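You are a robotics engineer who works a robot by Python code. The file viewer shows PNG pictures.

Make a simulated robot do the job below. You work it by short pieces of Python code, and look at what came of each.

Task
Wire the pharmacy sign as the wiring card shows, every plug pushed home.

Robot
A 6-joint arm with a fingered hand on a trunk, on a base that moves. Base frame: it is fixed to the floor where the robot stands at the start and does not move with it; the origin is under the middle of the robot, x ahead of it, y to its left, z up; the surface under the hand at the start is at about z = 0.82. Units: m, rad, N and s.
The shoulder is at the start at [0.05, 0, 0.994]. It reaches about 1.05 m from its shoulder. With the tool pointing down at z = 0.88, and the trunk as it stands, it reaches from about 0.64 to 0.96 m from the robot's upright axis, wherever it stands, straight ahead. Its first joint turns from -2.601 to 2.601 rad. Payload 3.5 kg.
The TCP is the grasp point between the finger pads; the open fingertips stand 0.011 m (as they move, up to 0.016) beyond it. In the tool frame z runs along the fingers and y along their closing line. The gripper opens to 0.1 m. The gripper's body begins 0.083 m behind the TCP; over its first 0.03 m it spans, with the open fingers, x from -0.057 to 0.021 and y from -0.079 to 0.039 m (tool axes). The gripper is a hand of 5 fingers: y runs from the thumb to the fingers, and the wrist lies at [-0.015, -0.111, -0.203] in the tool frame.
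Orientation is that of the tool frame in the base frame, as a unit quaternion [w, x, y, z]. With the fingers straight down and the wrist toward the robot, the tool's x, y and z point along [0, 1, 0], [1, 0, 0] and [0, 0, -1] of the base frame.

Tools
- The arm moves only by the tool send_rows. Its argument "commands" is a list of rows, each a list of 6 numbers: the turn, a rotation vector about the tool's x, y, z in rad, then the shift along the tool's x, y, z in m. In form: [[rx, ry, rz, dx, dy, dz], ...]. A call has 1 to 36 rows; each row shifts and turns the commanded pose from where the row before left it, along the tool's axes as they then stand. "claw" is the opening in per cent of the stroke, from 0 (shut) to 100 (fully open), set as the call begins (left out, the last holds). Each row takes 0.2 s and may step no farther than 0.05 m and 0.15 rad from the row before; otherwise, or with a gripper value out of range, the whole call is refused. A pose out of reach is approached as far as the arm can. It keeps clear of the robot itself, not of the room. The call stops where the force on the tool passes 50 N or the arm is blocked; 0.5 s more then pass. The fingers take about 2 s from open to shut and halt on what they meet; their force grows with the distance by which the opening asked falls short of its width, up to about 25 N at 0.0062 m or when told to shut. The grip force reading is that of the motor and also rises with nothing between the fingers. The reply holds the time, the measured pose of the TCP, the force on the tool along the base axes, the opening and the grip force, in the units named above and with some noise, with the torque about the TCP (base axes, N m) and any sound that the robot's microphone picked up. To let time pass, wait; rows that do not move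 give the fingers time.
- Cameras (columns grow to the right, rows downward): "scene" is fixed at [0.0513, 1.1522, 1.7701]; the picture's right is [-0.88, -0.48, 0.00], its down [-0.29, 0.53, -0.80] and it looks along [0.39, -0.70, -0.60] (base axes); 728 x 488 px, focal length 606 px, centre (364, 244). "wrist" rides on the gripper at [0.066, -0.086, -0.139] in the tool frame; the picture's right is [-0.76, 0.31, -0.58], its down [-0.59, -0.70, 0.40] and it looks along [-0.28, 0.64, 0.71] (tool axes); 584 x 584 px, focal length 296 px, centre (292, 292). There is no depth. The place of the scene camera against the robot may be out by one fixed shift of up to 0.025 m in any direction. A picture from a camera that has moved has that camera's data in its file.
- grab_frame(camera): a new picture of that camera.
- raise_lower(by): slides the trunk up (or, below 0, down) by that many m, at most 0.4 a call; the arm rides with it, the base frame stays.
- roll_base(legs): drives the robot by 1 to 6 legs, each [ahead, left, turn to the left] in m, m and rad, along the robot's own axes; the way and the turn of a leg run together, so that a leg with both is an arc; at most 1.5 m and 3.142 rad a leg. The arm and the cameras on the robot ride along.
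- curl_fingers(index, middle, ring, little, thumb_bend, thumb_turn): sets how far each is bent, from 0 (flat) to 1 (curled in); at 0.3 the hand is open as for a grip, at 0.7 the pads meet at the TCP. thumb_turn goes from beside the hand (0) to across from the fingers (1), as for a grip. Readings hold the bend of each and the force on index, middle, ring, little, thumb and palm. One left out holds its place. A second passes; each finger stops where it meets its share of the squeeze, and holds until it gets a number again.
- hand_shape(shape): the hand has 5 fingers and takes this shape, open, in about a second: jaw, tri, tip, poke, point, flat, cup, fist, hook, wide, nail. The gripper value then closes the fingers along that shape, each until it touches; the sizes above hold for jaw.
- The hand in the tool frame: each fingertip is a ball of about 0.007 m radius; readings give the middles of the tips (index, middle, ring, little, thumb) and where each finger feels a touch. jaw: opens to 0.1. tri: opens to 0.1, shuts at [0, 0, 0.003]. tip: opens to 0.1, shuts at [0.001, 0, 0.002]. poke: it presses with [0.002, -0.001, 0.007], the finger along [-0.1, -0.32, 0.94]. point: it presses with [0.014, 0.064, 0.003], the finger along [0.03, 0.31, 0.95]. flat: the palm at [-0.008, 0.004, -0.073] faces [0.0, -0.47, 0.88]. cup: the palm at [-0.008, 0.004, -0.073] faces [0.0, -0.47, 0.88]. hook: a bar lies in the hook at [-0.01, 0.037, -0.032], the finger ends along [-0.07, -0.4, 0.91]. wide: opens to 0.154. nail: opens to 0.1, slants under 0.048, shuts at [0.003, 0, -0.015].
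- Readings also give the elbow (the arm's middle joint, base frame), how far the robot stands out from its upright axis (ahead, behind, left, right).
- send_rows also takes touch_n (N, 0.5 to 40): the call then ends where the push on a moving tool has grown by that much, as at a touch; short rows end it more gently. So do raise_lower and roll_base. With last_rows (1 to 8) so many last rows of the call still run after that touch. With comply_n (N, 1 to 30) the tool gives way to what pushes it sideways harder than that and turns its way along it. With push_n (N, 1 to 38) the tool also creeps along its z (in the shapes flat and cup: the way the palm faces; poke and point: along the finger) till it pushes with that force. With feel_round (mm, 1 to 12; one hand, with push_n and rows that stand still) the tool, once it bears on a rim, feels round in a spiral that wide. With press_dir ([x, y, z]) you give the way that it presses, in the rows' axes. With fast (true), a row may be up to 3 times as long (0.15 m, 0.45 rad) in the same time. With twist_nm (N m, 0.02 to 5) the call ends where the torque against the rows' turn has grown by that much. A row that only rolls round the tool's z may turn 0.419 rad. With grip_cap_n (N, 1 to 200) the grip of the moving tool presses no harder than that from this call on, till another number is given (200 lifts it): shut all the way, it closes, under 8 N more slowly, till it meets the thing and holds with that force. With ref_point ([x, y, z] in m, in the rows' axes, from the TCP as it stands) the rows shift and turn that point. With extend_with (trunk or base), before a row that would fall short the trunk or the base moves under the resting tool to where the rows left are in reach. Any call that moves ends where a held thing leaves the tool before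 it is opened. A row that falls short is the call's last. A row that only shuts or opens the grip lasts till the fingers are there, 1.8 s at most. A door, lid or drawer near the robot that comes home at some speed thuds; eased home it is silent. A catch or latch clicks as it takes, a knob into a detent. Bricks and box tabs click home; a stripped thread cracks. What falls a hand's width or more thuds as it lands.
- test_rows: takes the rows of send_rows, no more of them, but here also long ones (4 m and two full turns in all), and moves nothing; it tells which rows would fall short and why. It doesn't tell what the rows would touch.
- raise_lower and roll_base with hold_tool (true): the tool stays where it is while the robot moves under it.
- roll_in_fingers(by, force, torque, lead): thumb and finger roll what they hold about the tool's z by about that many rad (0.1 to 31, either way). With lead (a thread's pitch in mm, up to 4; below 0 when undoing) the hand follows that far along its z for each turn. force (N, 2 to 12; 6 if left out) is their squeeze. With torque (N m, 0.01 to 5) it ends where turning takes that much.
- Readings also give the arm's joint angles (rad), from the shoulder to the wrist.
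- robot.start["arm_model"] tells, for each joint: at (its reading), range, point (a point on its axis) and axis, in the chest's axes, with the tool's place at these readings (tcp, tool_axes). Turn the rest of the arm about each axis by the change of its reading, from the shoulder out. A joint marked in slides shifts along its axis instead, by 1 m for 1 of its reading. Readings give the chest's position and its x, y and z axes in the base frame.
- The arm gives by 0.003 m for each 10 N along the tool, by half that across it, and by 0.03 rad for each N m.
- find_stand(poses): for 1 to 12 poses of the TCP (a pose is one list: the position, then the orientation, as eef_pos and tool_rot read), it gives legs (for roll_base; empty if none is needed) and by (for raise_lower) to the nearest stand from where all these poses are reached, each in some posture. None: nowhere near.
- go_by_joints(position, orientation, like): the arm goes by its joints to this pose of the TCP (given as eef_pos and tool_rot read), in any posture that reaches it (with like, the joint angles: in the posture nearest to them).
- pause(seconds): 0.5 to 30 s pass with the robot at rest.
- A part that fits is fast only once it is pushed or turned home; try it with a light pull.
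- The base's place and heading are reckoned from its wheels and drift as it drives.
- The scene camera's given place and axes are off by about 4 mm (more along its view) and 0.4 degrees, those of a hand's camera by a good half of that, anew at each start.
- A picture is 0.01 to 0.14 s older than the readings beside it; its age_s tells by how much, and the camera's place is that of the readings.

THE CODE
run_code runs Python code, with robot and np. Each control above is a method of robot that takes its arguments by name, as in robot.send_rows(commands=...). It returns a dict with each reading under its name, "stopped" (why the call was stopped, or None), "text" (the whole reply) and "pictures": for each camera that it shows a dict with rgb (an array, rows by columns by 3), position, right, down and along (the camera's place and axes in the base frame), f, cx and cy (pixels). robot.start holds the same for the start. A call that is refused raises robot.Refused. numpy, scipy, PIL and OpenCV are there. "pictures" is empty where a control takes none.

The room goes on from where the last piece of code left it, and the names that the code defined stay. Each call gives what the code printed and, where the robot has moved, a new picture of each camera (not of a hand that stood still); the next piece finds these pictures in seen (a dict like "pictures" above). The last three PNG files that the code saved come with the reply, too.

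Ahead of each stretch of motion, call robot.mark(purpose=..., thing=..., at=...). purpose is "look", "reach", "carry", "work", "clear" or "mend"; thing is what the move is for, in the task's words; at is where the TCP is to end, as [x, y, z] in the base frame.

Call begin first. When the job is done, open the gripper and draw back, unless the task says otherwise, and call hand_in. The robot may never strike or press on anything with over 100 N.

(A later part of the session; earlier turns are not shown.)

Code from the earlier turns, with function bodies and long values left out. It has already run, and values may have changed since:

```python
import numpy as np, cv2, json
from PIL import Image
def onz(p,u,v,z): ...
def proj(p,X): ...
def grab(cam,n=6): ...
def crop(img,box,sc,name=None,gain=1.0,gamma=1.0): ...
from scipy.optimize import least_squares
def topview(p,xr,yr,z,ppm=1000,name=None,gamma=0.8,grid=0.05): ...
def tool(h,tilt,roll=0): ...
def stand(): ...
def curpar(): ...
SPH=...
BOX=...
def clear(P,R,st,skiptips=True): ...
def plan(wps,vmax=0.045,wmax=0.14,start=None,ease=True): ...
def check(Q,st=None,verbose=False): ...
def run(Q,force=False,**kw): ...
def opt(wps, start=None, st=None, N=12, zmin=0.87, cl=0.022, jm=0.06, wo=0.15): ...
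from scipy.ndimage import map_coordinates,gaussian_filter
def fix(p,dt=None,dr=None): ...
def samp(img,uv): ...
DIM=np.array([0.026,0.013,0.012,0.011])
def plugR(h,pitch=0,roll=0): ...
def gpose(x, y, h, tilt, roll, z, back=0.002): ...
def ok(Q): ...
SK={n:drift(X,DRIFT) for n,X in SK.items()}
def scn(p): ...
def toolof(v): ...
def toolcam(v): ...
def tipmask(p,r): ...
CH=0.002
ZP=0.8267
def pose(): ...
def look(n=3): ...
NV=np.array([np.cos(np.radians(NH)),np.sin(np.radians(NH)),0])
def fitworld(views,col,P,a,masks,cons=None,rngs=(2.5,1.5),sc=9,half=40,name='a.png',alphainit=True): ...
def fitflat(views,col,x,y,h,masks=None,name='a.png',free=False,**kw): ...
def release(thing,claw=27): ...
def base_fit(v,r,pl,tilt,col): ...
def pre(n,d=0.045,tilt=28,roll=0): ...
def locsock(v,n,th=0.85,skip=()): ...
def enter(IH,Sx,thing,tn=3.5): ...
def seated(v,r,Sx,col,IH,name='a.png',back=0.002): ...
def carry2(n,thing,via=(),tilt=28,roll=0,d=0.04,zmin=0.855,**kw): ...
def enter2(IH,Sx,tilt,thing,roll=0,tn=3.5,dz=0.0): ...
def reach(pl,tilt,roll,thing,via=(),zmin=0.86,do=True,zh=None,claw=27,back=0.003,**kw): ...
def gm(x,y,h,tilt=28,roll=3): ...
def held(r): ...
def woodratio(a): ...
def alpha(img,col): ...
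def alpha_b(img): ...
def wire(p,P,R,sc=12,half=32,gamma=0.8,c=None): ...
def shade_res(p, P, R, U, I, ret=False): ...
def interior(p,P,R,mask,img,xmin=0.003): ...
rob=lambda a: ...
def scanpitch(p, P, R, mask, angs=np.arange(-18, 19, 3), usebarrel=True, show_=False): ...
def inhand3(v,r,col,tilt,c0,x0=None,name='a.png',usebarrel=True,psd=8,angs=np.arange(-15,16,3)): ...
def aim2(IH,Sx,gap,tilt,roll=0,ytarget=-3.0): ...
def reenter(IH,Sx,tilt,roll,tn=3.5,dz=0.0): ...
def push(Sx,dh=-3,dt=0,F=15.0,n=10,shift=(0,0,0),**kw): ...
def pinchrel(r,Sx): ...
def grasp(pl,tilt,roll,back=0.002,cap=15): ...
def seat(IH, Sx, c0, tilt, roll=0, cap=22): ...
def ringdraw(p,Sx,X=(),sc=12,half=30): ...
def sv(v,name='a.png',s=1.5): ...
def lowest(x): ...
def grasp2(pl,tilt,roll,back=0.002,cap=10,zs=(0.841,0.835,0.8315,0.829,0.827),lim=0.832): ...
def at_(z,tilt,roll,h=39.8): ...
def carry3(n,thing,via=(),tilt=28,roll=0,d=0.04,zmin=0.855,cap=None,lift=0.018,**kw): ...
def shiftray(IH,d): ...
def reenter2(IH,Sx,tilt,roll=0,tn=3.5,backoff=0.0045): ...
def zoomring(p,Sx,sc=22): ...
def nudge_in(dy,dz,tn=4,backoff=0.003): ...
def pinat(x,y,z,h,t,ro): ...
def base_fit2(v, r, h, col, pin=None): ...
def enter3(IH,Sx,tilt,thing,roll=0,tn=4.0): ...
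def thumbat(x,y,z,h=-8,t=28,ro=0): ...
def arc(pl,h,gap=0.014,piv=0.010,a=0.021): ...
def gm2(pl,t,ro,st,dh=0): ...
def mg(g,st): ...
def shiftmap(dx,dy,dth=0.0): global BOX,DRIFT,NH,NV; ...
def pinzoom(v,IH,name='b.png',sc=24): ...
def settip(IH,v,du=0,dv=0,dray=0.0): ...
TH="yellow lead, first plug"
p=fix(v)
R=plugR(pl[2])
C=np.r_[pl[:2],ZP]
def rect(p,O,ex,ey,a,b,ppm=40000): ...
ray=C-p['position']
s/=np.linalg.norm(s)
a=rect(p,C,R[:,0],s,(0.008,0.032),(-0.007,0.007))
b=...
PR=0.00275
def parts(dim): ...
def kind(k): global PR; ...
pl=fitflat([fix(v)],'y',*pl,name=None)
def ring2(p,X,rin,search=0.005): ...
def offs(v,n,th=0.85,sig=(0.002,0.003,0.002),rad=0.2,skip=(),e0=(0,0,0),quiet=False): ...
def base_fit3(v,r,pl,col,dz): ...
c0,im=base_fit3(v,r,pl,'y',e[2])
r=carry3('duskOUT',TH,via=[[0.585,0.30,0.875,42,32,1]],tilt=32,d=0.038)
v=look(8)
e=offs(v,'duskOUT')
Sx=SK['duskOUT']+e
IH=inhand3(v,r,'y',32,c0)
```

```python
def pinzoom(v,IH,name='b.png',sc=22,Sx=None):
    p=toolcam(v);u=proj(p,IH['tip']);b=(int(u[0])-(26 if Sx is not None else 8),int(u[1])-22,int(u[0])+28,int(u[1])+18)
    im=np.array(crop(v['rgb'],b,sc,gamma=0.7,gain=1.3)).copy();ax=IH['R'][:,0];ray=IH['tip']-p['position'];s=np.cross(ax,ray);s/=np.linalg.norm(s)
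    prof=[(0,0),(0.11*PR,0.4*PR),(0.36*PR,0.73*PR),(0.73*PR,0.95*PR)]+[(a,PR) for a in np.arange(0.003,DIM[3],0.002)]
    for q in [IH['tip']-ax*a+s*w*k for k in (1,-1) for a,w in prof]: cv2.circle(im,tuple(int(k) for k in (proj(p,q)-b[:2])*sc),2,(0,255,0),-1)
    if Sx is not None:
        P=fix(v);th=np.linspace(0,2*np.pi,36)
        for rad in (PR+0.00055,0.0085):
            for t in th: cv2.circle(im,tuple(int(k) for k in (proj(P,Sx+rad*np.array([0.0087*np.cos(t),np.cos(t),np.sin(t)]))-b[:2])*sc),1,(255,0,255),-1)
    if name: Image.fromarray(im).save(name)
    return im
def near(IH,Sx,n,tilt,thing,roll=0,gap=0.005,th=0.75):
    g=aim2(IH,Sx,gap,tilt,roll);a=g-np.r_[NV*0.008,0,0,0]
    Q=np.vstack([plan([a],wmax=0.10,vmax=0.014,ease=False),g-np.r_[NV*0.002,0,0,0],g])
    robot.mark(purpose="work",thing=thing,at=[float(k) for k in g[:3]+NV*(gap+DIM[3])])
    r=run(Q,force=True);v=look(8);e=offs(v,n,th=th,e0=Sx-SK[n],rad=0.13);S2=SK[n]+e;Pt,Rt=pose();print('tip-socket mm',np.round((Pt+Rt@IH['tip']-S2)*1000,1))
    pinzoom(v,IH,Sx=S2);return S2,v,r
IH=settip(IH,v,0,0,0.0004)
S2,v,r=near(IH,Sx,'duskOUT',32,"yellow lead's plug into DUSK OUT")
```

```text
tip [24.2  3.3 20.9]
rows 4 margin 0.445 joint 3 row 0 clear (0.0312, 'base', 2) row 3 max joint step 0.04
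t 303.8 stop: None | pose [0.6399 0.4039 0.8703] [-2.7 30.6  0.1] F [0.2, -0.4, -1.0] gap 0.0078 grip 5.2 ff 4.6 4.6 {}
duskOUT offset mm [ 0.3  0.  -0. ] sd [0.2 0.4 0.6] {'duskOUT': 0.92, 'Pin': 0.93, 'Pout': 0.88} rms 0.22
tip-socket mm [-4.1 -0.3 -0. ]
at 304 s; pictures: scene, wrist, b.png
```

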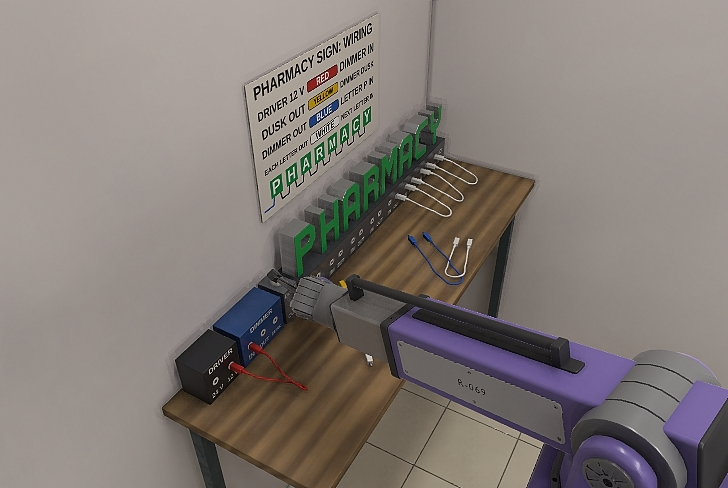

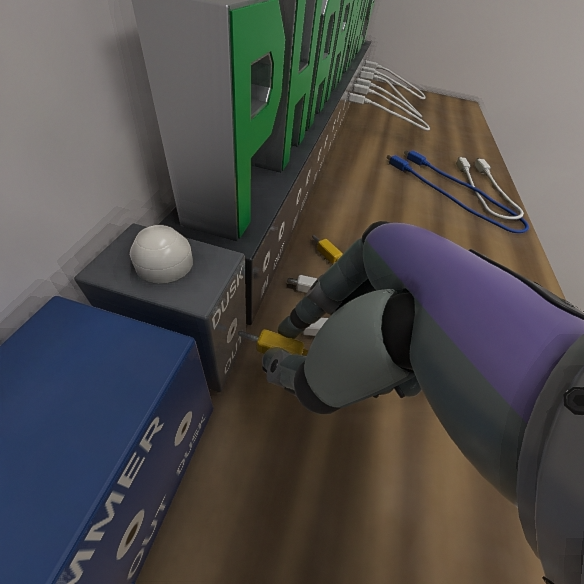

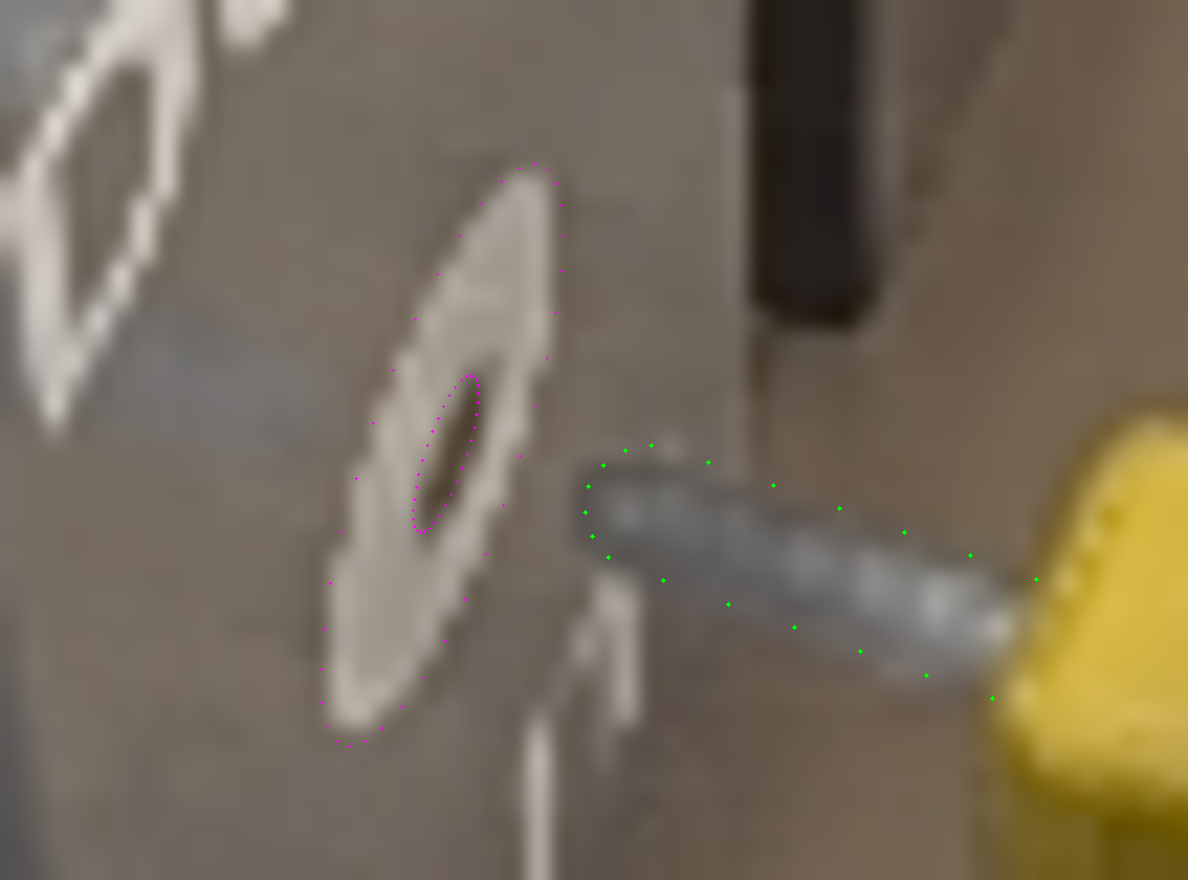

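```python
def goin(IH,Sx,dy=0,dz=0,tn=3.5):
    p=curpar();Pt,Rt=pose();gap=(Sx-Pt-Rt@IH['tip'])@NV;s=np.r_[0,dy,dz,0,0,0]
    ds=[d for d in (-0.002,0.001,0.0045,0.0085,0.012) if d<DIM[3] and d>-gap+0.001]
    Q=np.array([p+s+np.r_[NV*(gap+d),0,0,0] for d in ds])
    r=run(Q,touch_n=tn,force=True);v=look(6);Pt,Rt=pose();print('tip-socket mm',np.round((Pt+Rt@IH['tip']-Sx)*1000,1),r.get('heard'));pinchrel(r,Sx);return r,v
Sx=S2;r,v=goin(IH,Sx);print(r['touch'],r['fingertips'][0],r['fingertips'][4])
crop(v['rgb'],(205,275,335,395),7,name='a.png',gamma=0.8)
```

```text
rows 5 margin 0.559 joint 3 row 0 clear (0.0159, 'base', 2) row 4 max joint step 0.00
t 305.4 stop: stopped in row 5: the force on the tool changed by as much as was asked; the commanded pose now lies on the row's line, as far along as the tool got | pose [0.6496 0.4036 0.8693] [-2.6 30.7  0. ] F [0.0, 0.4, -0.3] gap 0.0075 grip 7.6 ff 6.8 7.2 {}
tip-socket mm [ 6.7 -0.3  0.4] None
pinch-socket mm [-21.7   1.2   4.1]
[[0.0012, 0.0087, 0.0029], None, None, None, [0.0019, -0.0025, 0.0037]] [0.0014, 0.013, 0.0026] [0.0023, -0.009, 0.0024]
at 306 s; pictures: scene, wrist, a.png
```

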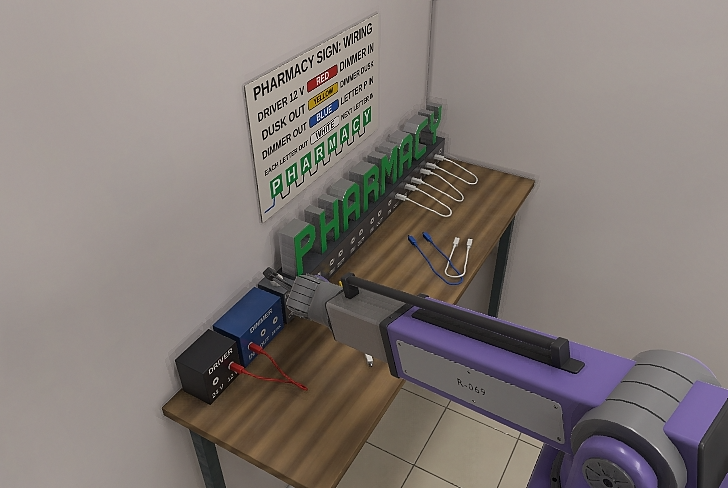

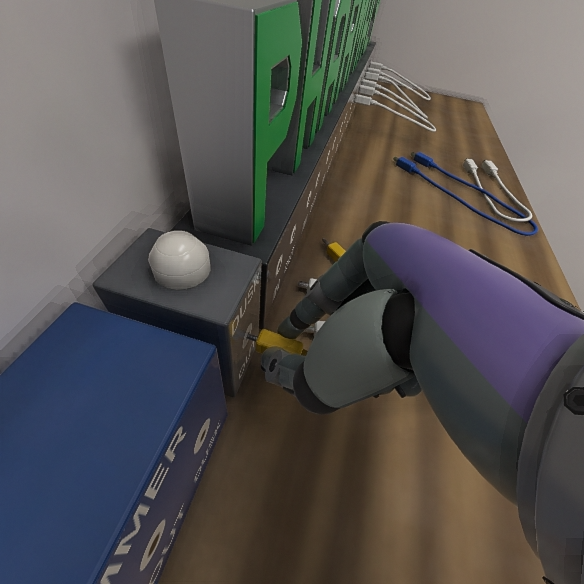

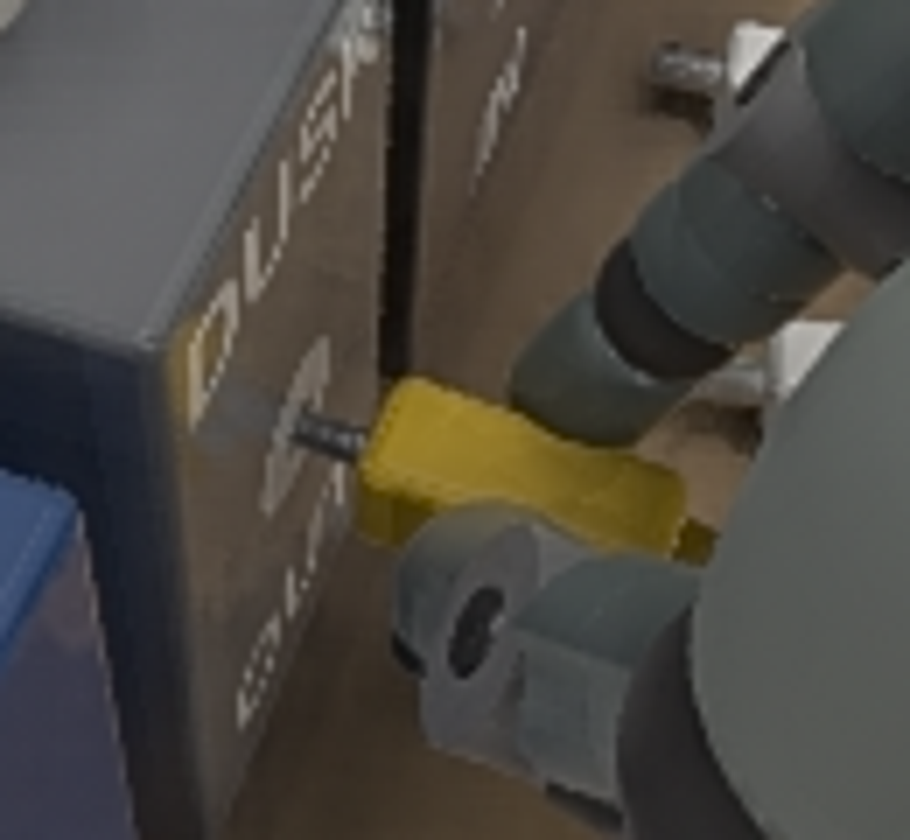

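```python
r,v=push(Sx,dh=-1.5,shift=(0,-0.0005,-0.001),F=16,grip_cap_n=22,claw=0);print(r.get('heard'));pinchrel(r,Sx);print(r['touch'],r['fingertips'][0],r['fingertips'][4])
crop(v['rgb'],(205,275,335,395),7,name='a.png',gamma=0.8)
```

```text
rows 10 margin 0.604 joint 3 row 0 clear (0.0213, 'base', 2) row 0 max joint step 0.01
t 307.8 stop: None | pose [0.6594 0.4028 0.8703] [-4.5 30.8  0.2] F [-10.4, 0.6, 1.8] gap 0.0064 grip 22.2 ff 19.8 21.1 {'mean force': [-9.52, -0.05, 1.75], 'heard': 'snap'}
snap
pinch-socket mm [-14.3   0.3   3.5]
[[0.0006, 0.0101, 0.0033], None, None, None, [0.0, -0.0024, 0.0021]] [0.0014, 0.013, 0.0026] [-0.0009, -0.007, 0.0018]
at 308 s; pictures: scene, wrist, a.png
```

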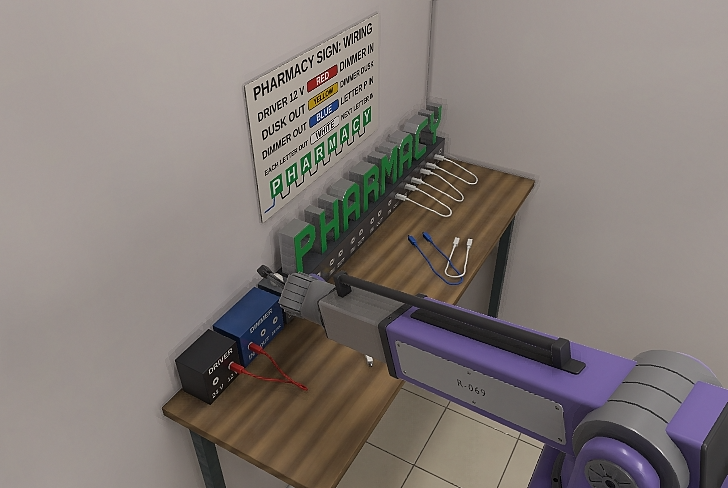

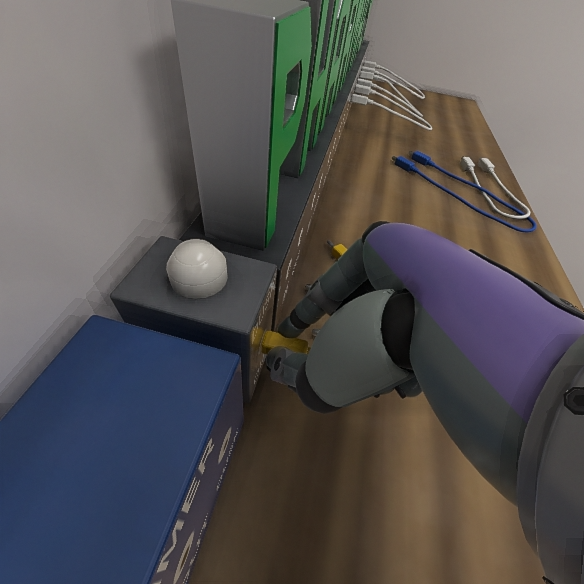

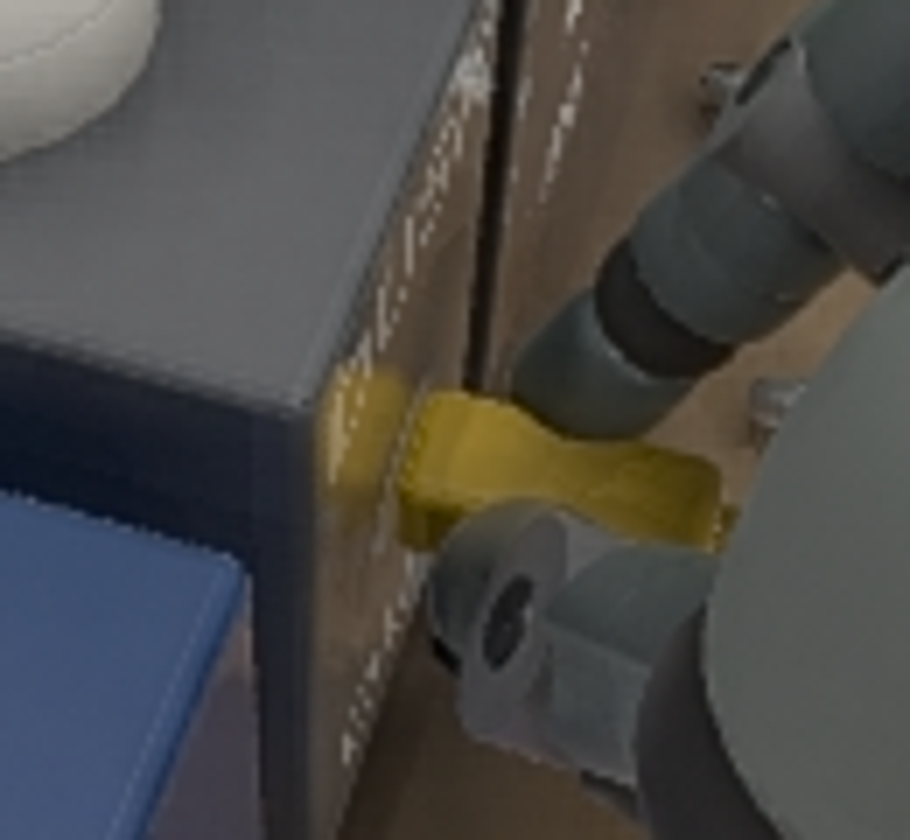

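```python
r=release("yellow lead");v=look(6);S=scn(grab('scene',6));sv(v)
topview(fix(v),(0.50,0.68),(0.12,0.40),ZP,3000,'b.png')
crop(S['rgb'],(300,250,400,330),9,name='c.png');
```

```text
t 311.2 stop: None | pose [0.6522 0.4027 0.8948] [-4.5 30.6  0.2] F [0.5, 0.0, -0.6] gap 0.0269 grip 0.0 ff 0.1 0.1 {}
at 311 s; pictures: scene, wrist, a.png, b.png, c.png
```

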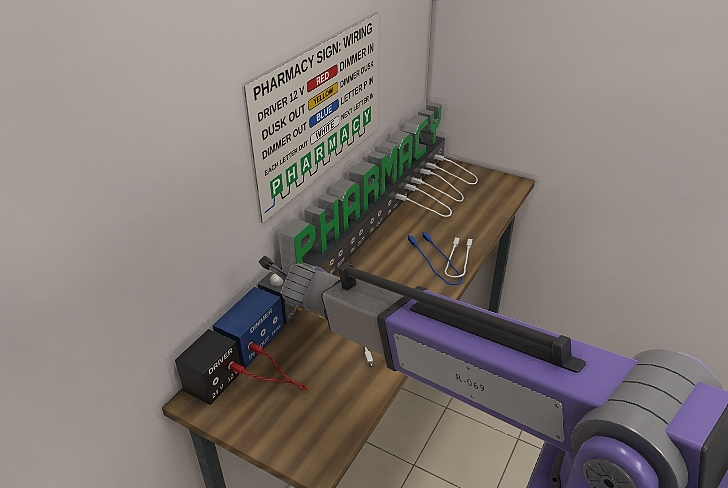

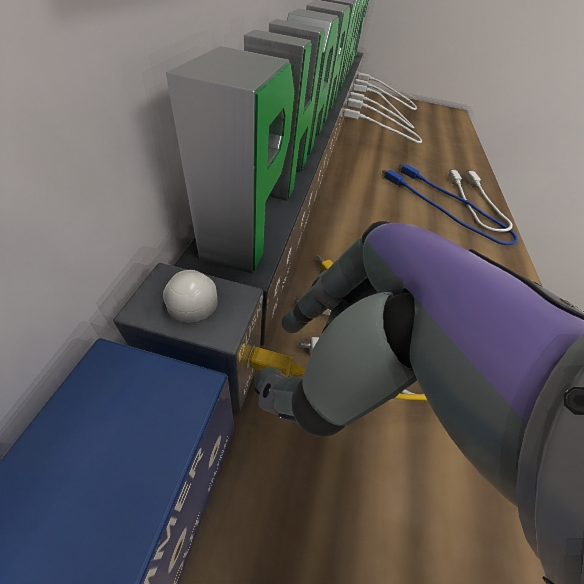

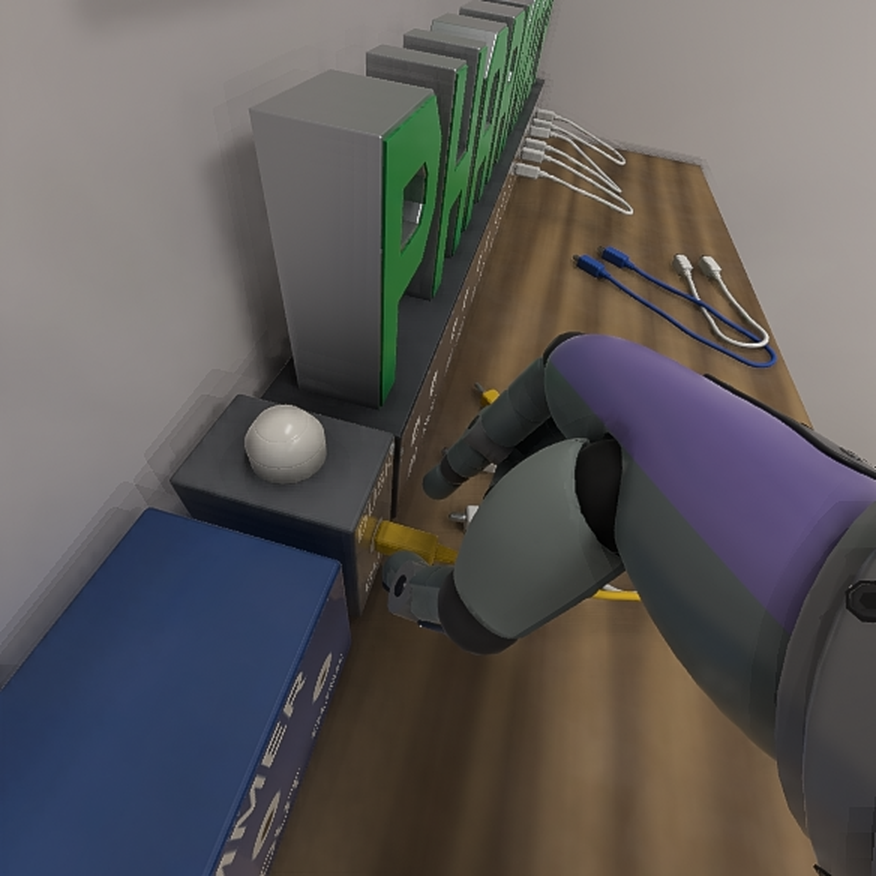

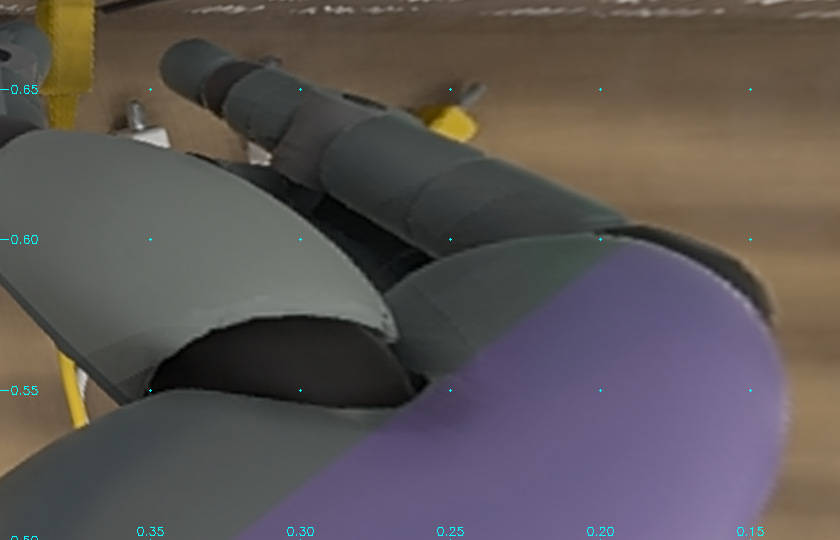

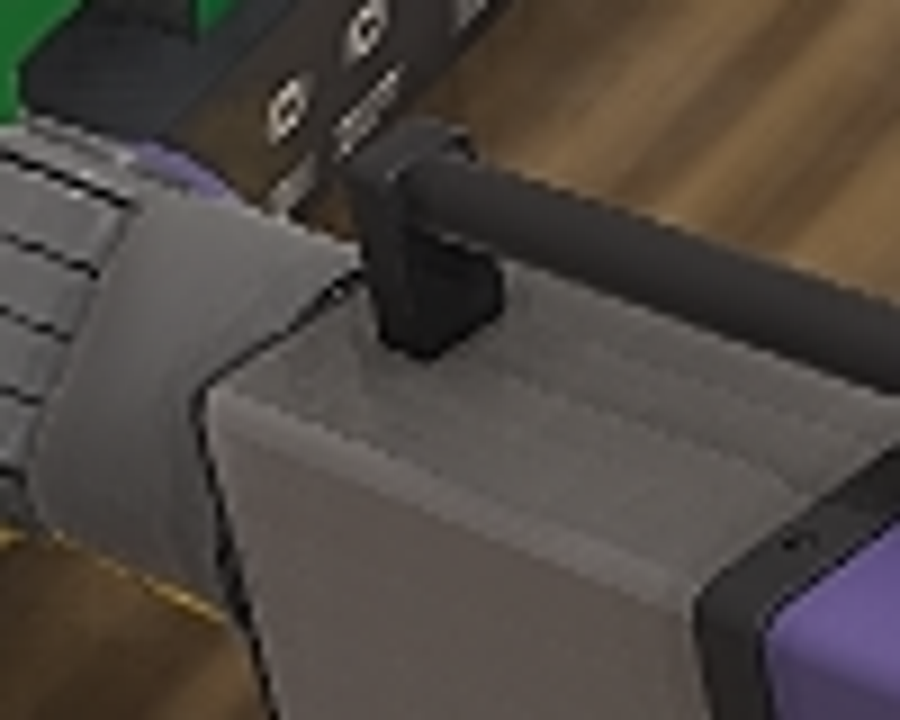

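```python
TH="yellow lead, second plug"
SPH.append(((0.0695,-0.095,-0.149),0.016))
g=gpose(0.626,0.262,-22,33,4,0.853,0.002)
Q=opt([[0.625,0.35,0.895,-8,32,2],g+[0,0,0.012,0,0,0]],zmin=0.85,cl=0.015);Q=np.vstack([Q,g]);check(Q);ok(Q)
robot.mark(purpose="reach",thing=TH,at=[0.631,0.262,0.832])
r=run(Q,claw=28);v=look(6);pl=fitflat([fix(v)],'y',0.632,0.259,-45,name='b.png');pf=fitflat([fix(v)],'y',*pl,name='c.png',free=True);sv(v)
```

```text
rows 6 margin 0.554 joint 3 row 0 clear (0.0329, 'letters', 12) row 5 max joint step 0.08
rows 6 margin 0.554 joint 3 row 0 clear (0.0329, 'letters', 12) row 5 max joint step 0.08
t 312.9 stop: None | pose [0.6219 0.2633 0.8534] [-21.6  33.1   3.9] F [0.0, 0.4, 0.1] gap 0.0269 grip 0.1 ff 0.1 0.0 {}
flat [0.6303 0.2582 0.8267] [-42.3  -0.   -0. ]
flat [0.6307 0.2573 0.8249] [-51.9  -5.  -13.9]
at 313 s; pictures: scene, wrist, b.png, c.png, a.png
```

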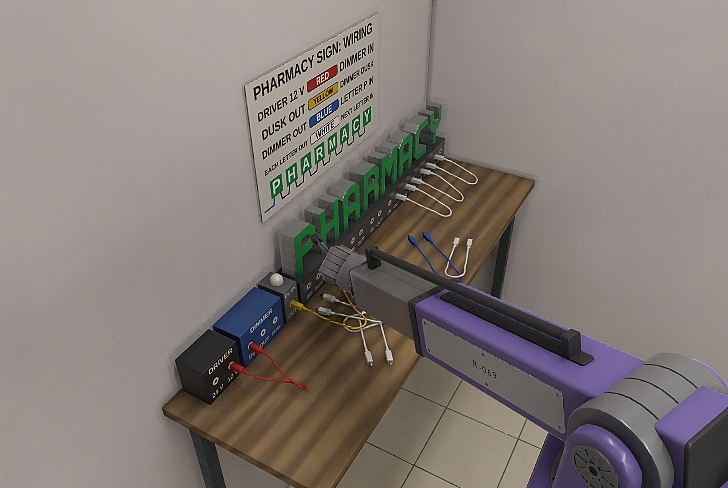

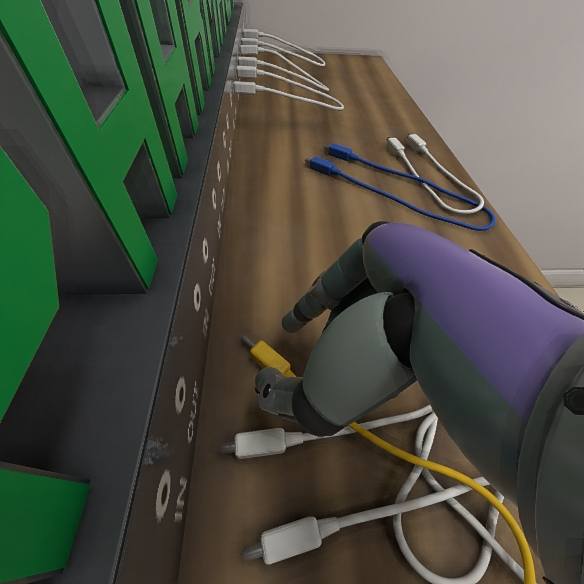

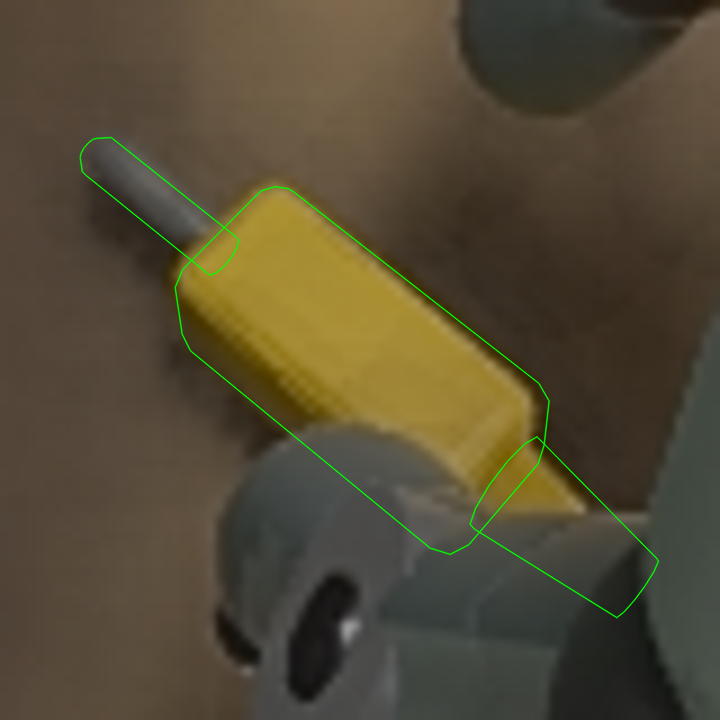

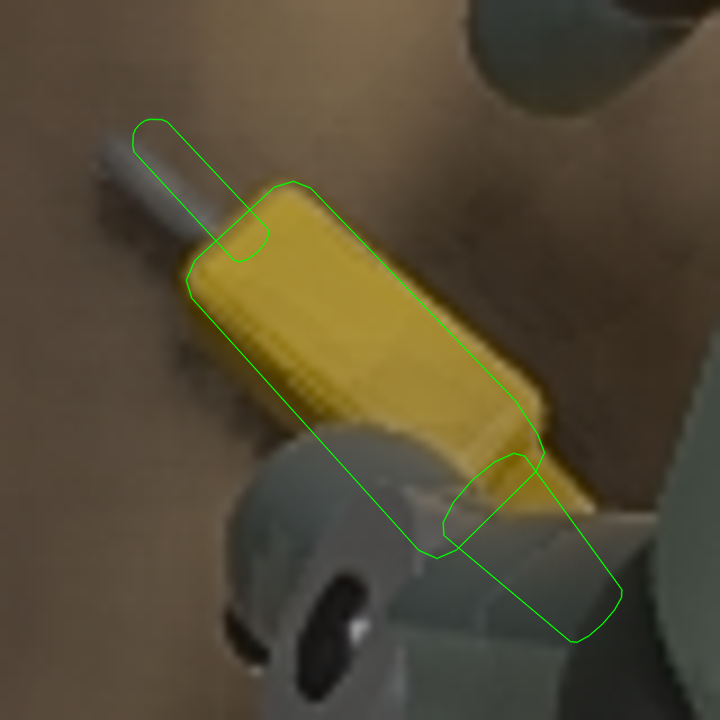

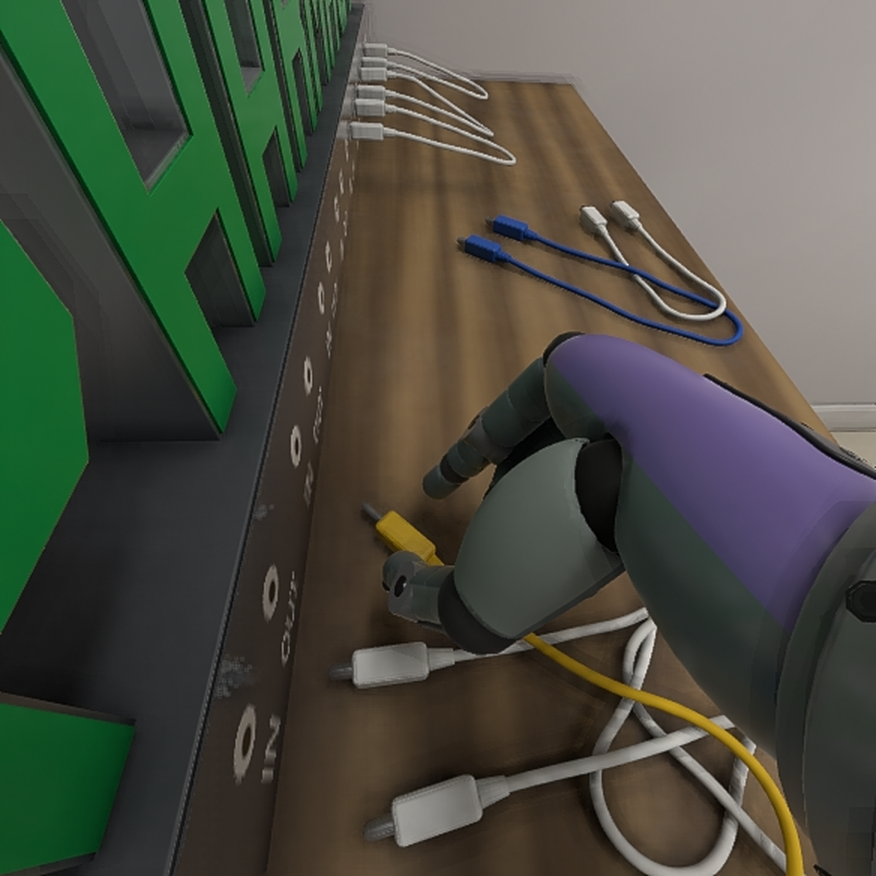

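```python
for h in (-42,-39,-36):
    print(h,[clear(g[:3],tool(*g[3:]),stand()) for g in [gpose(pl[0],pl[1],h,t,ro,0.829,0.003) for t,ro in ((30,2),(33,2),(33,4),(35,4))]])
print(BOX[2]);p=fix(v)
# front plane of the letters from the foot of H in this picture
print(onz(p,148,290,0.898),onz(p,158,270,0.898),onz(p,88,484,0.898))
```

```text
-42 [(-0.0078, 'letters', 14), (-0.0015, 'letters', 12), (0.0022, 'letters', 12), (0.0062, 'letters', 12)]
-39 [(-0.0037, 'letters', 12), (0.0026, 'letters', 12), (0.0061, 'letters', 12), (0.0077, 'table', 6)]
-36 [(0.0002, 'letters', 12), (0.0068, 'letters', 12), (0.01, 'table', 6), (0.0077, 'table', 6)]
((np.float64(0.6845000000000001), np.float64(-0.421), np.float64(0.82)), (np.float64(0.7345), np.float64(0.354), np.float64(1.008)), 'letters')
Traceback (most recent call last):
  File "code164", line 5, in <module>
    print(onz(p,148,290,0.898),onz(p,158,270,0.898),onz(p,88,484,0.898))
          ~~~^^^^^^^^^^^^^^^^^
  File "code2", line 7, in onz
    o,d=ray(p,u,v); return o+d*(z-o[2])/d[2]
        ~~~^^^^^^^
TypeError: 'numpy.ndarray' object is not callable
at 313 s; pictures: none, as the robot has not moved
```

```python
def ray(p,u,v):
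    d=np.array(p['along'])+np.array(p['right'])*(u-p['cx'])/p['f']+np.array(p['down'])*(v-p['cy'])/p['f']
    return np.array(p['position']),d/np.linalg.norm(d)
print(onz(p,148,290,0.898),onz(p,158,270,0.898),onz(p,88,484,0.898),onz(p,176,207,0.898))
print('rail edge',onz(p,150,450,0.898),onz(p,185,290,0.898),onz(p,122,560,0.898))
```

```text
[0.6874 0.2522 0.898 ] [0.6854 0.2397 0.898 ] [0.6884 0.3294 0.898 ] [0.6853 0.1894 0.898 ]
rail edge [0.6713 0.3207 0.898 ] [0.6703 0.2527 0.898 ] [0.6729 0.3482 0.898 ]
at 313 s; pictures: none, as the robot has not moved
```

```python
plh=np.array([pl[0],pl[1],-39.])
r,vg=grasp2(plh,33,3,back=0.003,cap=11);v=look(6);e=offs(v,'Hin',th=0.7);c0,im=base_fit3(v,r,plh,'y',0.0);Image.fromarray(im).save('a.png');VB,RB=v,r
```

```text
rows 7 margin 0.584 joint 6 row 6 clear (0.0043, 'letters', 12) row 2 max joint step 0.10
t 315.0 stop: stopped in row 7: the force on the tool changed by as much as was asked; the commanded pose now lies on the row's line, as far along as the tool got | pose [0.6287 0.2623 0.8321] [-39.1  33.2   3.2] F [0.0, 0.7, 0.6] gap 0.0269 grip 0.0 ff 0.0 0.0 {}
tips [0.8277 0.8318]
t 317.1 stop: None | pose [0.6286 0.2623 0.832 ] [-39.2  33.1   3.4] F [1.1, -1.0, 0.8] gap 0.0089 grip 4.8 ff 4.4 4.4 {'mean force': [-0.06, -0.13, 0.15]}
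[[0.0009, 0.0078, 0.0027], None, None, None, [-0.0005, -0.0032, 0.0022]] [0.0011, 0.0127, 0.0032] [0.0002, -0.0102, 0.0021]
no rings
on table: c(tool) [0.1 2.9 6.8] tip [23.5  2.2 22.1] dyaw 1.3 roll 4.0 pinch in plug [-1.7  1.7  3.8]
at 317 s; pictures: scene, wrist, a.png
```

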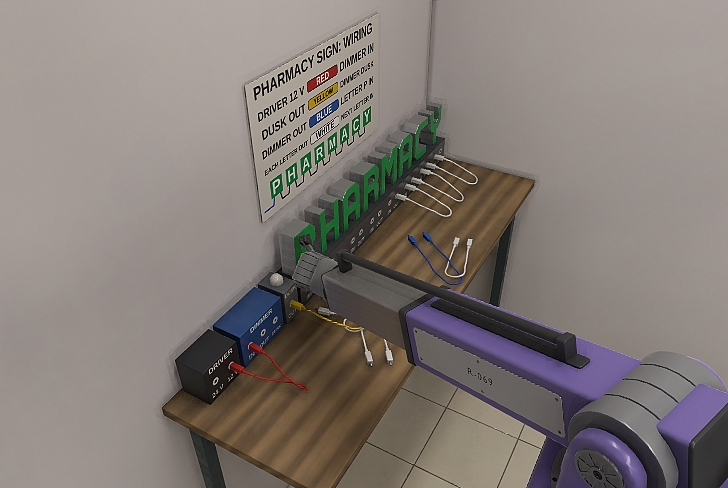

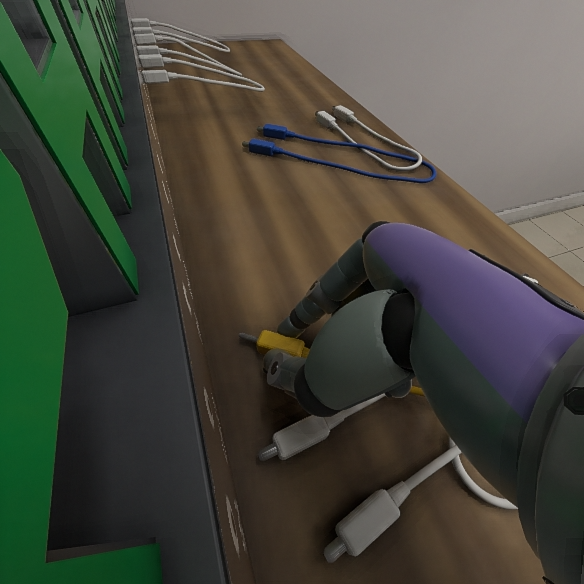

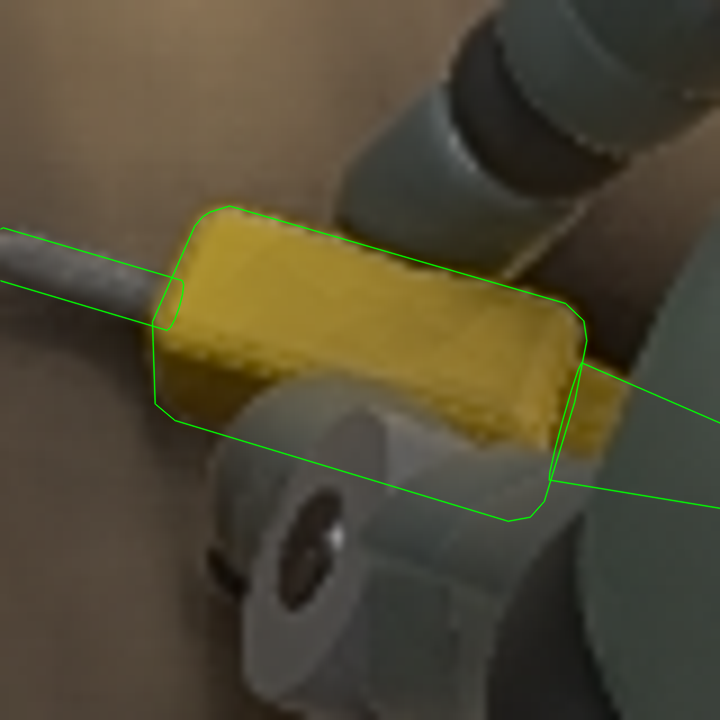

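```python
p=curpar();a=p+[-0.004,0,0.012,2,0,0];g=pre('dDUSK',0.038,33,0)
Q=np.vstack([a,opt([[0.605,0.30,0.878,-20,33,2],[0.588,0.39,0.900,-6,33,0],[0.595,0.452,0.885,-1,33,0],g],start=a,zmin=0.84,cl=0.008)]);check(Q);ok(Q)
robot.mark(purpose="carry",thing=TH,at=[float(k) for k in pre('dDUSK',0.0,33)[:3]])
r=run(Q);print(r['touch'],r['fingertips'][0],r['fingertips'][4])
v=look(8);e=offs(v,'dDUSK',skip=('duskOUT','dIN'));Sx=SK['dDUSK']+e;c0=np.array([0.0003,0.0022,0.0060]);IH=inhand3(v,r,'y',33,c0);pinzoom(v,IH);
```

```text
rows 9 margin 0.231 joint 3 row 6 clear (0.0089, 'letters', 12) row 0 max joint step 0.11
rows 9 margin 0.231 joint 3 row 6 clear (0.0089, 'letters', 12) row 0 max joint step 0.11
t 319.5 stop: None | pose [0.6077 0.4672 0.8653] [-0.8 33.2  0. ] F [0.4, 0.3, -0.2] gap 0.016 grip 4.9 ff 4.0 4.1 {}
[[0.0009, 0.0079, 0.0028], None, None, None, [0.0003, -0.0035, 0.0015]] [0.0011, 0.0127, 0.0032] [0.0002, -0.0102, 0.0021]
dDUSK offset mm [ 0.8 -0.7  0.2] sd [0.2 0.3 0.4] {'dOUT': 0.95, 'dDUSK': 0.96, 'Pin': 0.96, 'Pout': 0.94} rms 0.43
in hand c [0.1 2.6 6.3] ypr [ 2.8 -0.8 -6. ] contacts [[-1.6, -5.5, 2.8], [-2.2, 5.8, 4.7]] tip [23.4  1.3 21.9]
scan {-15: np.float64(11.4), -12: np.float64(5.4), -9: np.float64(1.9), -6: np.float64(0.2), -3: np.float64(0.0), 0: np.float64(0.5), 3: np.float64(1.6), 6: np.float64(3.3), 9: np.float64(5.2), 12: np.float64(7.4), 15: np.float64(10.9)}
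  final c [0.2 2.7 6.3] ypr [ 2.1 -1.7 -5.7] pitch sd 4.1 tip [23.2  1.7 22.2]
at 320 s; pictures: scene, wrist, a.png, b.png
```

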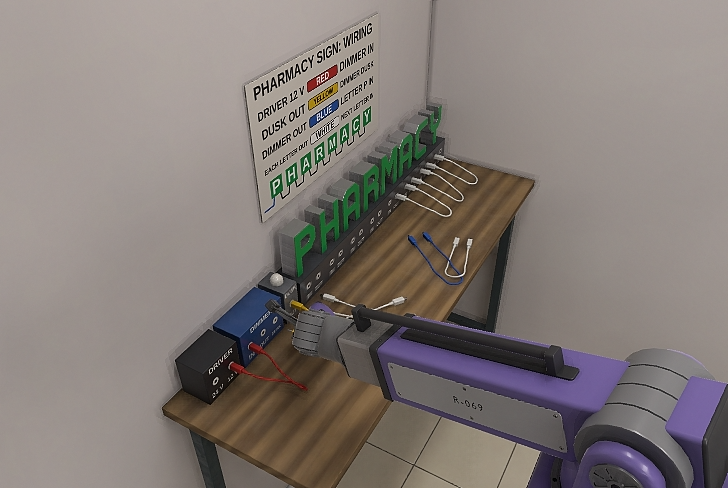

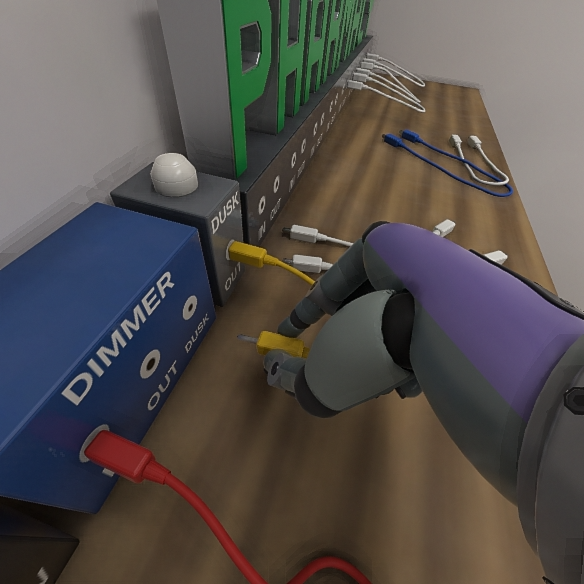

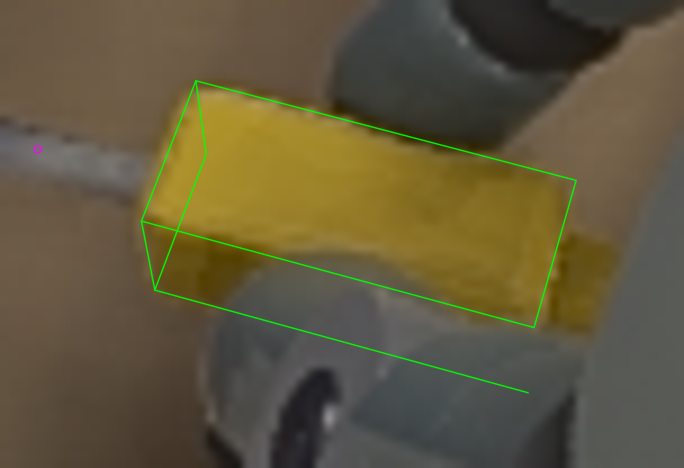

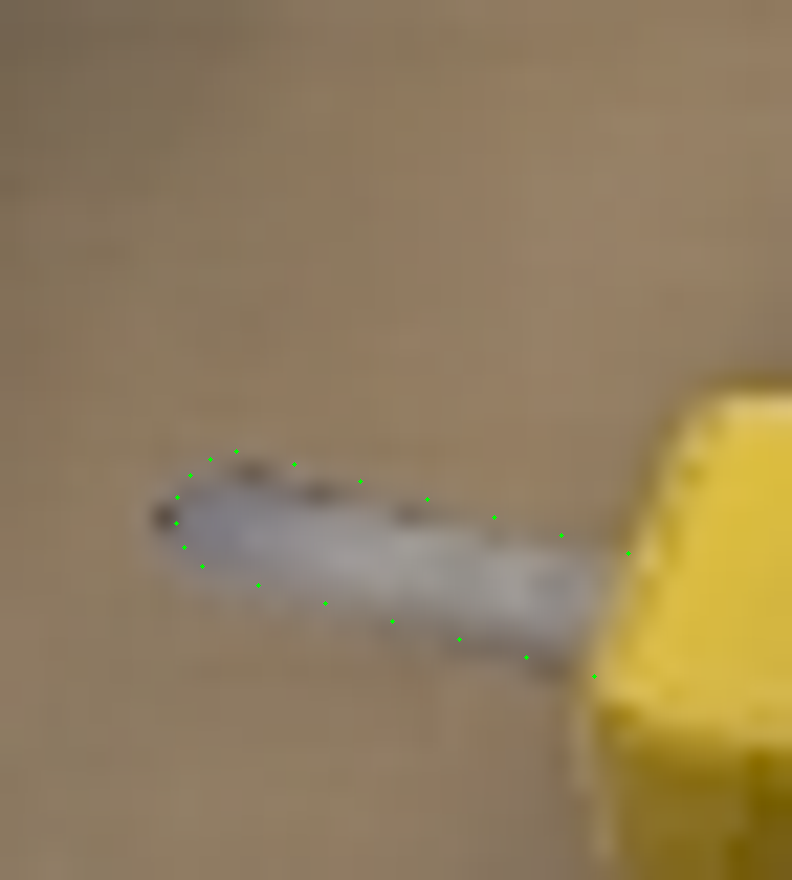

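```python
IH=settip(IH,v,-0.9,0.5,0.0004)
def near(IH,Sx,n,tilt,thing,roll=0,gap=0.005,th=0.75,skip=()):
    g=aim2(IH,Sx,gap,tilt,roll);a=g-np.r_[NV*0.008,0,0,0]
    Q=np.vstack([plan([a],wmax=0.10,vmax=0.014,ease=False),g-np.r_[NV*0.002,0,0,0],g])
    robot.mark(purpose="work",thing=thing,at=[float(k) for k in g[:3]+NV*(gap+DIM[3])])
    r=run(Q,force=True);v=look(12);e=offs(v,n,th=th,e0=Sx-SK[n],rad=0.13,skip=skip);S2=SK[n]+e;Pt,Rt=pose();print('tip-socket mm',np.round((Pt+Rt@IH['tip']-S2)*1000,1))
    pinzoom(v,IH,Sx=S2);return S2,v,r
S2,v,r=near(IH,Sx,'dDUSK',32,"yellow lead's plug into DIMMER DUSK",skip=('duskOUT','dIN'))
```

```text
tip [23.3  1.4 22.9]
rows 4 margin 0.381 joint 3 row 0 clear (0.0369, 'boxes', 2) row 3 max joint step 0.04
t 320.9 stop: None | pose [0.6384 0.4606 0.8701] [-5.3 33.8 -0.2] F [0.3, 0.7, -0.6] gap 0.0086 grip 5.4 ff 4.4 4.2 {}
dDUSK offset mm [ 0.4 -1.  -0.2] sd [0.2 0.3 0.5] {'dOUT': 0.92, 'dDUSK': 0.93, 'Pin': 0.87} rms 0.42
tip-socket mm [-5.  -1.9 -0.2]
at 321 s; pictures: scene, wrist, b.png
```

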